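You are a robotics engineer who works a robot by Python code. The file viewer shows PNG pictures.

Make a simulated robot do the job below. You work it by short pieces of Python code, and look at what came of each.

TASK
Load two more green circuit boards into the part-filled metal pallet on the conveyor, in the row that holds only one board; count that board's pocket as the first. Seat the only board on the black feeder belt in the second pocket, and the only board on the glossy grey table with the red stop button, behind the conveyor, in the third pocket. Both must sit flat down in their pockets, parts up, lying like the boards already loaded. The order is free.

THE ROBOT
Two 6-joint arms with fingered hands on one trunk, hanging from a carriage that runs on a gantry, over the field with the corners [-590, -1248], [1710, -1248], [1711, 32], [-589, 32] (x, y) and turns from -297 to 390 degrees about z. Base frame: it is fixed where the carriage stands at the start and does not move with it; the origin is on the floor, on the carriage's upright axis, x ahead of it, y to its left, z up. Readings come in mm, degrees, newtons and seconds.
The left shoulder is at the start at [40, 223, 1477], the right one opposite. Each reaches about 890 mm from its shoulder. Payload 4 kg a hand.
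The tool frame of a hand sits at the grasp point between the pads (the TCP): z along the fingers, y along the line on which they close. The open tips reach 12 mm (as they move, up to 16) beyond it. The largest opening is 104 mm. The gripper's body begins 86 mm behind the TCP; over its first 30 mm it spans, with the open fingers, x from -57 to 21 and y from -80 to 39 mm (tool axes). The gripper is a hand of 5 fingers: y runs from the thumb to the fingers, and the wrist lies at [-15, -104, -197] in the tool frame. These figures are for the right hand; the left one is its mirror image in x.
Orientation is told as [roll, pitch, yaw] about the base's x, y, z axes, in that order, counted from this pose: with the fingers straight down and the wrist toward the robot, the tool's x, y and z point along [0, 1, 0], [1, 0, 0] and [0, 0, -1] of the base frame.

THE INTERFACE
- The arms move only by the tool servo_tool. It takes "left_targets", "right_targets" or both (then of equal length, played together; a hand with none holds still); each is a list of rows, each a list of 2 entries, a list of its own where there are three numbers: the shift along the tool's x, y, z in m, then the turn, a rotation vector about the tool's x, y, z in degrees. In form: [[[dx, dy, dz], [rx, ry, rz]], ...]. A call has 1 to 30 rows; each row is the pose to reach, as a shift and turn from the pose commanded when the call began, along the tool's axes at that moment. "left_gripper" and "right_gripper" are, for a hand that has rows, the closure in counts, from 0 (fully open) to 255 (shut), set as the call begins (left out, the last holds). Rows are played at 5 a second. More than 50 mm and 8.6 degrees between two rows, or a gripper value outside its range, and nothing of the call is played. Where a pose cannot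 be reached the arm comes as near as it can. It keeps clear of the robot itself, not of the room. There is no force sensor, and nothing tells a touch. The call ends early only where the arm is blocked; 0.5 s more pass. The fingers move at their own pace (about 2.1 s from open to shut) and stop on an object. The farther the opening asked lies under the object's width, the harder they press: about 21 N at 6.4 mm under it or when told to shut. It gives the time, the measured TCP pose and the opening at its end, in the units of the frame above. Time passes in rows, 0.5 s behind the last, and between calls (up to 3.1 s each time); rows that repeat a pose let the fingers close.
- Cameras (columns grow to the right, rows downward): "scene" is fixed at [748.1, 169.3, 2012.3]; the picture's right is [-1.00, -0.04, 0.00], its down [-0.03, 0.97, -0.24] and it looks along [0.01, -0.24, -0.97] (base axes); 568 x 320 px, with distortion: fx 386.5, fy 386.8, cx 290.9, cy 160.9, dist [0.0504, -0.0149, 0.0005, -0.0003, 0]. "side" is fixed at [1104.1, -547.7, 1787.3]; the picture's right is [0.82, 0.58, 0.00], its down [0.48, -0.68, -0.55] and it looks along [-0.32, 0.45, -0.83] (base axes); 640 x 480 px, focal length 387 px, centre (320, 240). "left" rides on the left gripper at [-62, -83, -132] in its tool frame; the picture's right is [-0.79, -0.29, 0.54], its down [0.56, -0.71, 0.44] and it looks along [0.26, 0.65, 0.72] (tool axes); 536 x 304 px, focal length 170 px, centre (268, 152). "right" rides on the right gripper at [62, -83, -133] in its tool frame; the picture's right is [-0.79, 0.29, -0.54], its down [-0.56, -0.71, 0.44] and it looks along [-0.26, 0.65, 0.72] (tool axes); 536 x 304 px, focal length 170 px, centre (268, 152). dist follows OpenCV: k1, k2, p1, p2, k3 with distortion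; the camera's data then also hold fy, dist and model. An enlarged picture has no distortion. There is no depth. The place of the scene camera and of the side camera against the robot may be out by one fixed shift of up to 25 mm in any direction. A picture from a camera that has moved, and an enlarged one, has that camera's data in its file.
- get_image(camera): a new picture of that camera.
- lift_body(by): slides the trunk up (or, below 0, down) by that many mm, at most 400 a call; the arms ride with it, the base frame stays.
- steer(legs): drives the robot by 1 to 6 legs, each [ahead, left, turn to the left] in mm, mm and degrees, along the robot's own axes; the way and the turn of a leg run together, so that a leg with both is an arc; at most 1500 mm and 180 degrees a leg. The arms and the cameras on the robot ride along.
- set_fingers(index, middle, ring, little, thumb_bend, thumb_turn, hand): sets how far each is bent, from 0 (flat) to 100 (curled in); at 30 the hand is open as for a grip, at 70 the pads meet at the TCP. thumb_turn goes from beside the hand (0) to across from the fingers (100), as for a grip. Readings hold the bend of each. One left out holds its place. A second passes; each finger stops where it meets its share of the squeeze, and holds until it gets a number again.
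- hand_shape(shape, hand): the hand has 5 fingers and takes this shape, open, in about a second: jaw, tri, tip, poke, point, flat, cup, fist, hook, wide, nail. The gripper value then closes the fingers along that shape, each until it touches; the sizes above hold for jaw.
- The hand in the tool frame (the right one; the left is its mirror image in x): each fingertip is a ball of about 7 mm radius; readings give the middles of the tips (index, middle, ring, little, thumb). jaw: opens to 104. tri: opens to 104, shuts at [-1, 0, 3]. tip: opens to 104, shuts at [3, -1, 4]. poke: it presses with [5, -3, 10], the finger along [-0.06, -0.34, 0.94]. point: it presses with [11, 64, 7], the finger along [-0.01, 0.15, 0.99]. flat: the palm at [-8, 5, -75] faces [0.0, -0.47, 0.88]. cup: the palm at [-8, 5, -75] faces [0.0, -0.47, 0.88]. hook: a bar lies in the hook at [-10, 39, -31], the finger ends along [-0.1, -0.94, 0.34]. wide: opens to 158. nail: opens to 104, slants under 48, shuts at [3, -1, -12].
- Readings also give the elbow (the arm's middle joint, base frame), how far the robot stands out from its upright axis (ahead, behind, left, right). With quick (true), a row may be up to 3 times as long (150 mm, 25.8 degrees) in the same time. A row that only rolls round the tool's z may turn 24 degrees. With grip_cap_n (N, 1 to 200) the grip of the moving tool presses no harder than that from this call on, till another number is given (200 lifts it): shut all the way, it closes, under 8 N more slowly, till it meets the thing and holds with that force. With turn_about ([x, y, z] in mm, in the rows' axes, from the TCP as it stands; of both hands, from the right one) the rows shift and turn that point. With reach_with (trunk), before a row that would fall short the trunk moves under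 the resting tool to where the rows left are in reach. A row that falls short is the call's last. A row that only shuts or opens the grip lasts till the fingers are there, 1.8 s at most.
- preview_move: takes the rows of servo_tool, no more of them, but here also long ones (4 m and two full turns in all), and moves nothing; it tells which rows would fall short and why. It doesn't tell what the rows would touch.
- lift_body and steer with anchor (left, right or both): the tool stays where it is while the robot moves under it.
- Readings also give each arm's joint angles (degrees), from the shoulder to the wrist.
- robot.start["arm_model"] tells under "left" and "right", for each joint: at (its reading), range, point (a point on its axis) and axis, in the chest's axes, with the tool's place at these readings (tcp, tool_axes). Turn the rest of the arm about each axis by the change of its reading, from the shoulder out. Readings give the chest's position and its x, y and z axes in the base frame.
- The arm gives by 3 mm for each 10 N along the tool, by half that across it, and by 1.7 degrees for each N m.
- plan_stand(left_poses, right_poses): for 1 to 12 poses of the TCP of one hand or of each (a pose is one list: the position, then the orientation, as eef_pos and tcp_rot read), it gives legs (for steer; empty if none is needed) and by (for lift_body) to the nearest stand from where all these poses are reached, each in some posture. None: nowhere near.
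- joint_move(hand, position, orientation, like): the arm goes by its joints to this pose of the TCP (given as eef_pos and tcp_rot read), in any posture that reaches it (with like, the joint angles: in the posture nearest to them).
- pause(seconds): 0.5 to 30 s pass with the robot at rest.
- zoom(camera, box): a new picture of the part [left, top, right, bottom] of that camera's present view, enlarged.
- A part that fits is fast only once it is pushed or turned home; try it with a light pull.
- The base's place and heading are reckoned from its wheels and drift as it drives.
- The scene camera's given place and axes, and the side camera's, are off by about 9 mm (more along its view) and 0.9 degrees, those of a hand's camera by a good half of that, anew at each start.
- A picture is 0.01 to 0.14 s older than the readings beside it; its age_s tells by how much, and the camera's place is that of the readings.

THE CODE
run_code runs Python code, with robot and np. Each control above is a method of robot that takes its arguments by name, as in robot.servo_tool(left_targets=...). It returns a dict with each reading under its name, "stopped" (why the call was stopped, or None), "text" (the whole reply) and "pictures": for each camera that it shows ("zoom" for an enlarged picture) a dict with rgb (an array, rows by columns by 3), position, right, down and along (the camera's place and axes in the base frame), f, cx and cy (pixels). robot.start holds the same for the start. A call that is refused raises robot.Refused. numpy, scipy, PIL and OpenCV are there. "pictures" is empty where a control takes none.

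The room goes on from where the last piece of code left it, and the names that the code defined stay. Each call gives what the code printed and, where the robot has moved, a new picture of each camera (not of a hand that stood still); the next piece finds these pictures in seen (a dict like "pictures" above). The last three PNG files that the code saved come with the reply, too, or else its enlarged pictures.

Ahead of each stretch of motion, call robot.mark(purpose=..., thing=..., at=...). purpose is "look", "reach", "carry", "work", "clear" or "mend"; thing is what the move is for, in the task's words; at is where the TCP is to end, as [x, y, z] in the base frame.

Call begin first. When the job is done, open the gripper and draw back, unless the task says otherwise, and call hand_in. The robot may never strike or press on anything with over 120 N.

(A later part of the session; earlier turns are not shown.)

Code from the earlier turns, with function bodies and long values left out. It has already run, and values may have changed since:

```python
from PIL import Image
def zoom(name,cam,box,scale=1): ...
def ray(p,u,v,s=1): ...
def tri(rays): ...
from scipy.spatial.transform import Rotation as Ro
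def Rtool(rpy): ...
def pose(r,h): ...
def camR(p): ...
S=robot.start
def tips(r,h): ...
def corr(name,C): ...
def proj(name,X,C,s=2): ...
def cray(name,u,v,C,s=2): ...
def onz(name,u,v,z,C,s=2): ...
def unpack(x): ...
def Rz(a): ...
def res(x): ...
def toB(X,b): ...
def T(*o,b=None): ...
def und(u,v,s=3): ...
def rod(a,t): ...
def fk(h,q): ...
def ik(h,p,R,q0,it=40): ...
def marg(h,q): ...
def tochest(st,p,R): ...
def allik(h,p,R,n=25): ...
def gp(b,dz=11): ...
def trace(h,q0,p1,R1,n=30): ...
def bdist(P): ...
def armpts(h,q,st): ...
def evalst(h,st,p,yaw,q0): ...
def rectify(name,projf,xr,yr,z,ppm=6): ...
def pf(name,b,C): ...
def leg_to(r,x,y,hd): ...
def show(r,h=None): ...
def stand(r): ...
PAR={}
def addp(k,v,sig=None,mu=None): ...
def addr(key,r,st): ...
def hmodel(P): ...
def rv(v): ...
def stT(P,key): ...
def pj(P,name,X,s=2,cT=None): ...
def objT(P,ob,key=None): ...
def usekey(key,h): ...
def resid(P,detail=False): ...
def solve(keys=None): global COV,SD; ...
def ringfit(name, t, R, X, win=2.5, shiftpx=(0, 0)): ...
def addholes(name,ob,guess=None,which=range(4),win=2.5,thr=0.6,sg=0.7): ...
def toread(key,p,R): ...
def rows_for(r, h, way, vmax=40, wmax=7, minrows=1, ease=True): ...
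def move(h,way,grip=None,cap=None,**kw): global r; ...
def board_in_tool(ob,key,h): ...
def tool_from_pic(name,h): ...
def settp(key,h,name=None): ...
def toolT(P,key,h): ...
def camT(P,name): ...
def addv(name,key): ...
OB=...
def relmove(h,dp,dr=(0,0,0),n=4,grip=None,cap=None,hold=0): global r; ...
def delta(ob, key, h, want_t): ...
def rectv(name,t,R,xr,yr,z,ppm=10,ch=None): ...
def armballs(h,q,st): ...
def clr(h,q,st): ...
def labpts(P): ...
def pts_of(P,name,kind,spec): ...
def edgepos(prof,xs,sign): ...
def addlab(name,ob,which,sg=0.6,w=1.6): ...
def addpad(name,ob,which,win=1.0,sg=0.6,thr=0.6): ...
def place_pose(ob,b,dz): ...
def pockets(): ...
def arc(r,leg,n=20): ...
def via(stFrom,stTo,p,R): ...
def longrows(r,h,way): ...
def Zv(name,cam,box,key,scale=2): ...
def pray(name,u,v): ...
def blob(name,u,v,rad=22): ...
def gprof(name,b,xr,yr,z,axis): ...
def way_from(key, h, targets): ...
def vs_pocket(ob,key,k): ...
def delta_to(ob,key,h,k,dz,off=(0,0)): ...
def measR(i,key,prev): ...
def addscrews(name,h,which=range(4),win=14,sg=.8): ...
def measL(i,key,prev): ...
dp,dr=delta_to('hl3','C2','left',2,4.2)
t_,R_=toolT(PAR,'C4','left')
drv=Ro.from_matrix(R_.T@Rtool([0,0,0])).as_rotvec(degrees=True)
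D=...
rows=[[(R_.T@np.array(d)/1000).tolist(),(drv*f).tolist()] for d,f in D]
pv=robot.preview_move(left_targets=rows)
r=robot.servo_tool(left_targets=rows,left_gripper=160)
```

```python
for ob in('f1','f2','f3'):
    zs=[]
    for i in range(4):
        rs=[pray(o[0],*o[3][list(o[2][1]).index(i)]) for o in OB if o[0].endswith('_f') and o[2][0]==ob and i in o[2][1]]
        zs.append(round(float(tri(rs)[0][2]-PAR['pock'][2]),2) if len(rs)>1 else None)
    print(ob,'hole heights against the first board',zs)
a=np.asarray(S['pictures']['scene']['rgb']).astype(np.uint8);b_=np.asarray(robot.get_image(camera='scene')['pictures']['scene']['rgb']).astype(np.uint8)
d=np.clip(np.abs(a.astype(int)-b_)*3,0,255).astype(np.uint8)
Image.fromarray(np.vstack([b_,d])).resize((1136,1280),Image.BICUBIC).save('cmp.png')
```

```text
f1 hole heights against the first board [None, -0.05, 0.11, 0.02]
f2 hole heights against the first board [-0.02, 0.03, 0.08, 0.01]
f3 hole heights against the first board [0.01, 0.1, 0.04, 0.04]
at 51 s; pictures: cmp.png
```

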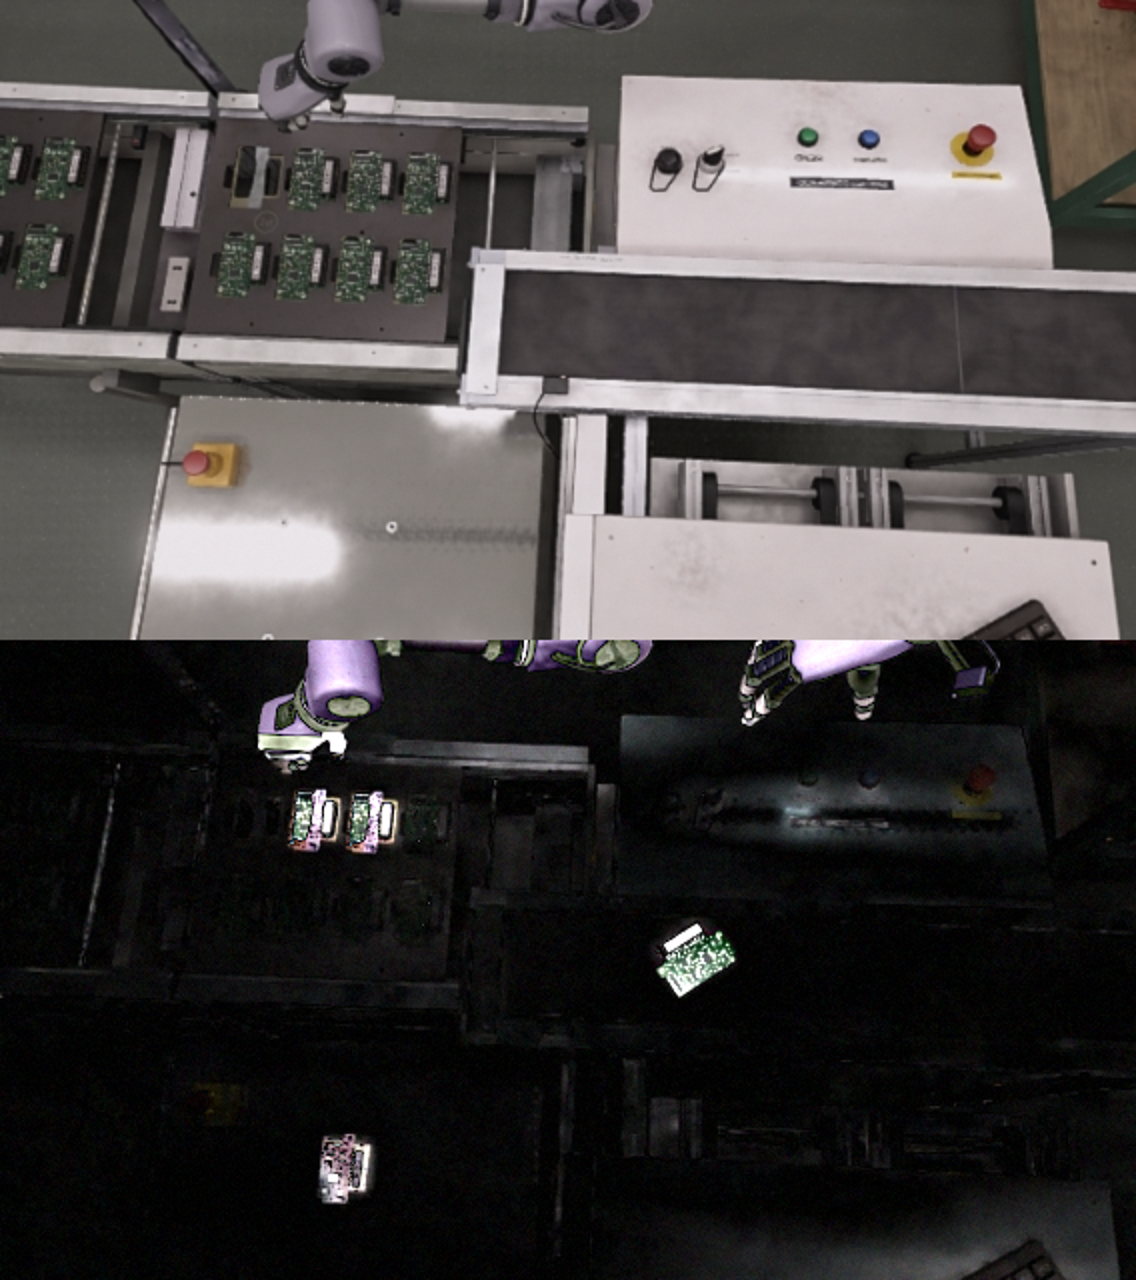

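Request:
hand_in()

```text
Handed in.
```

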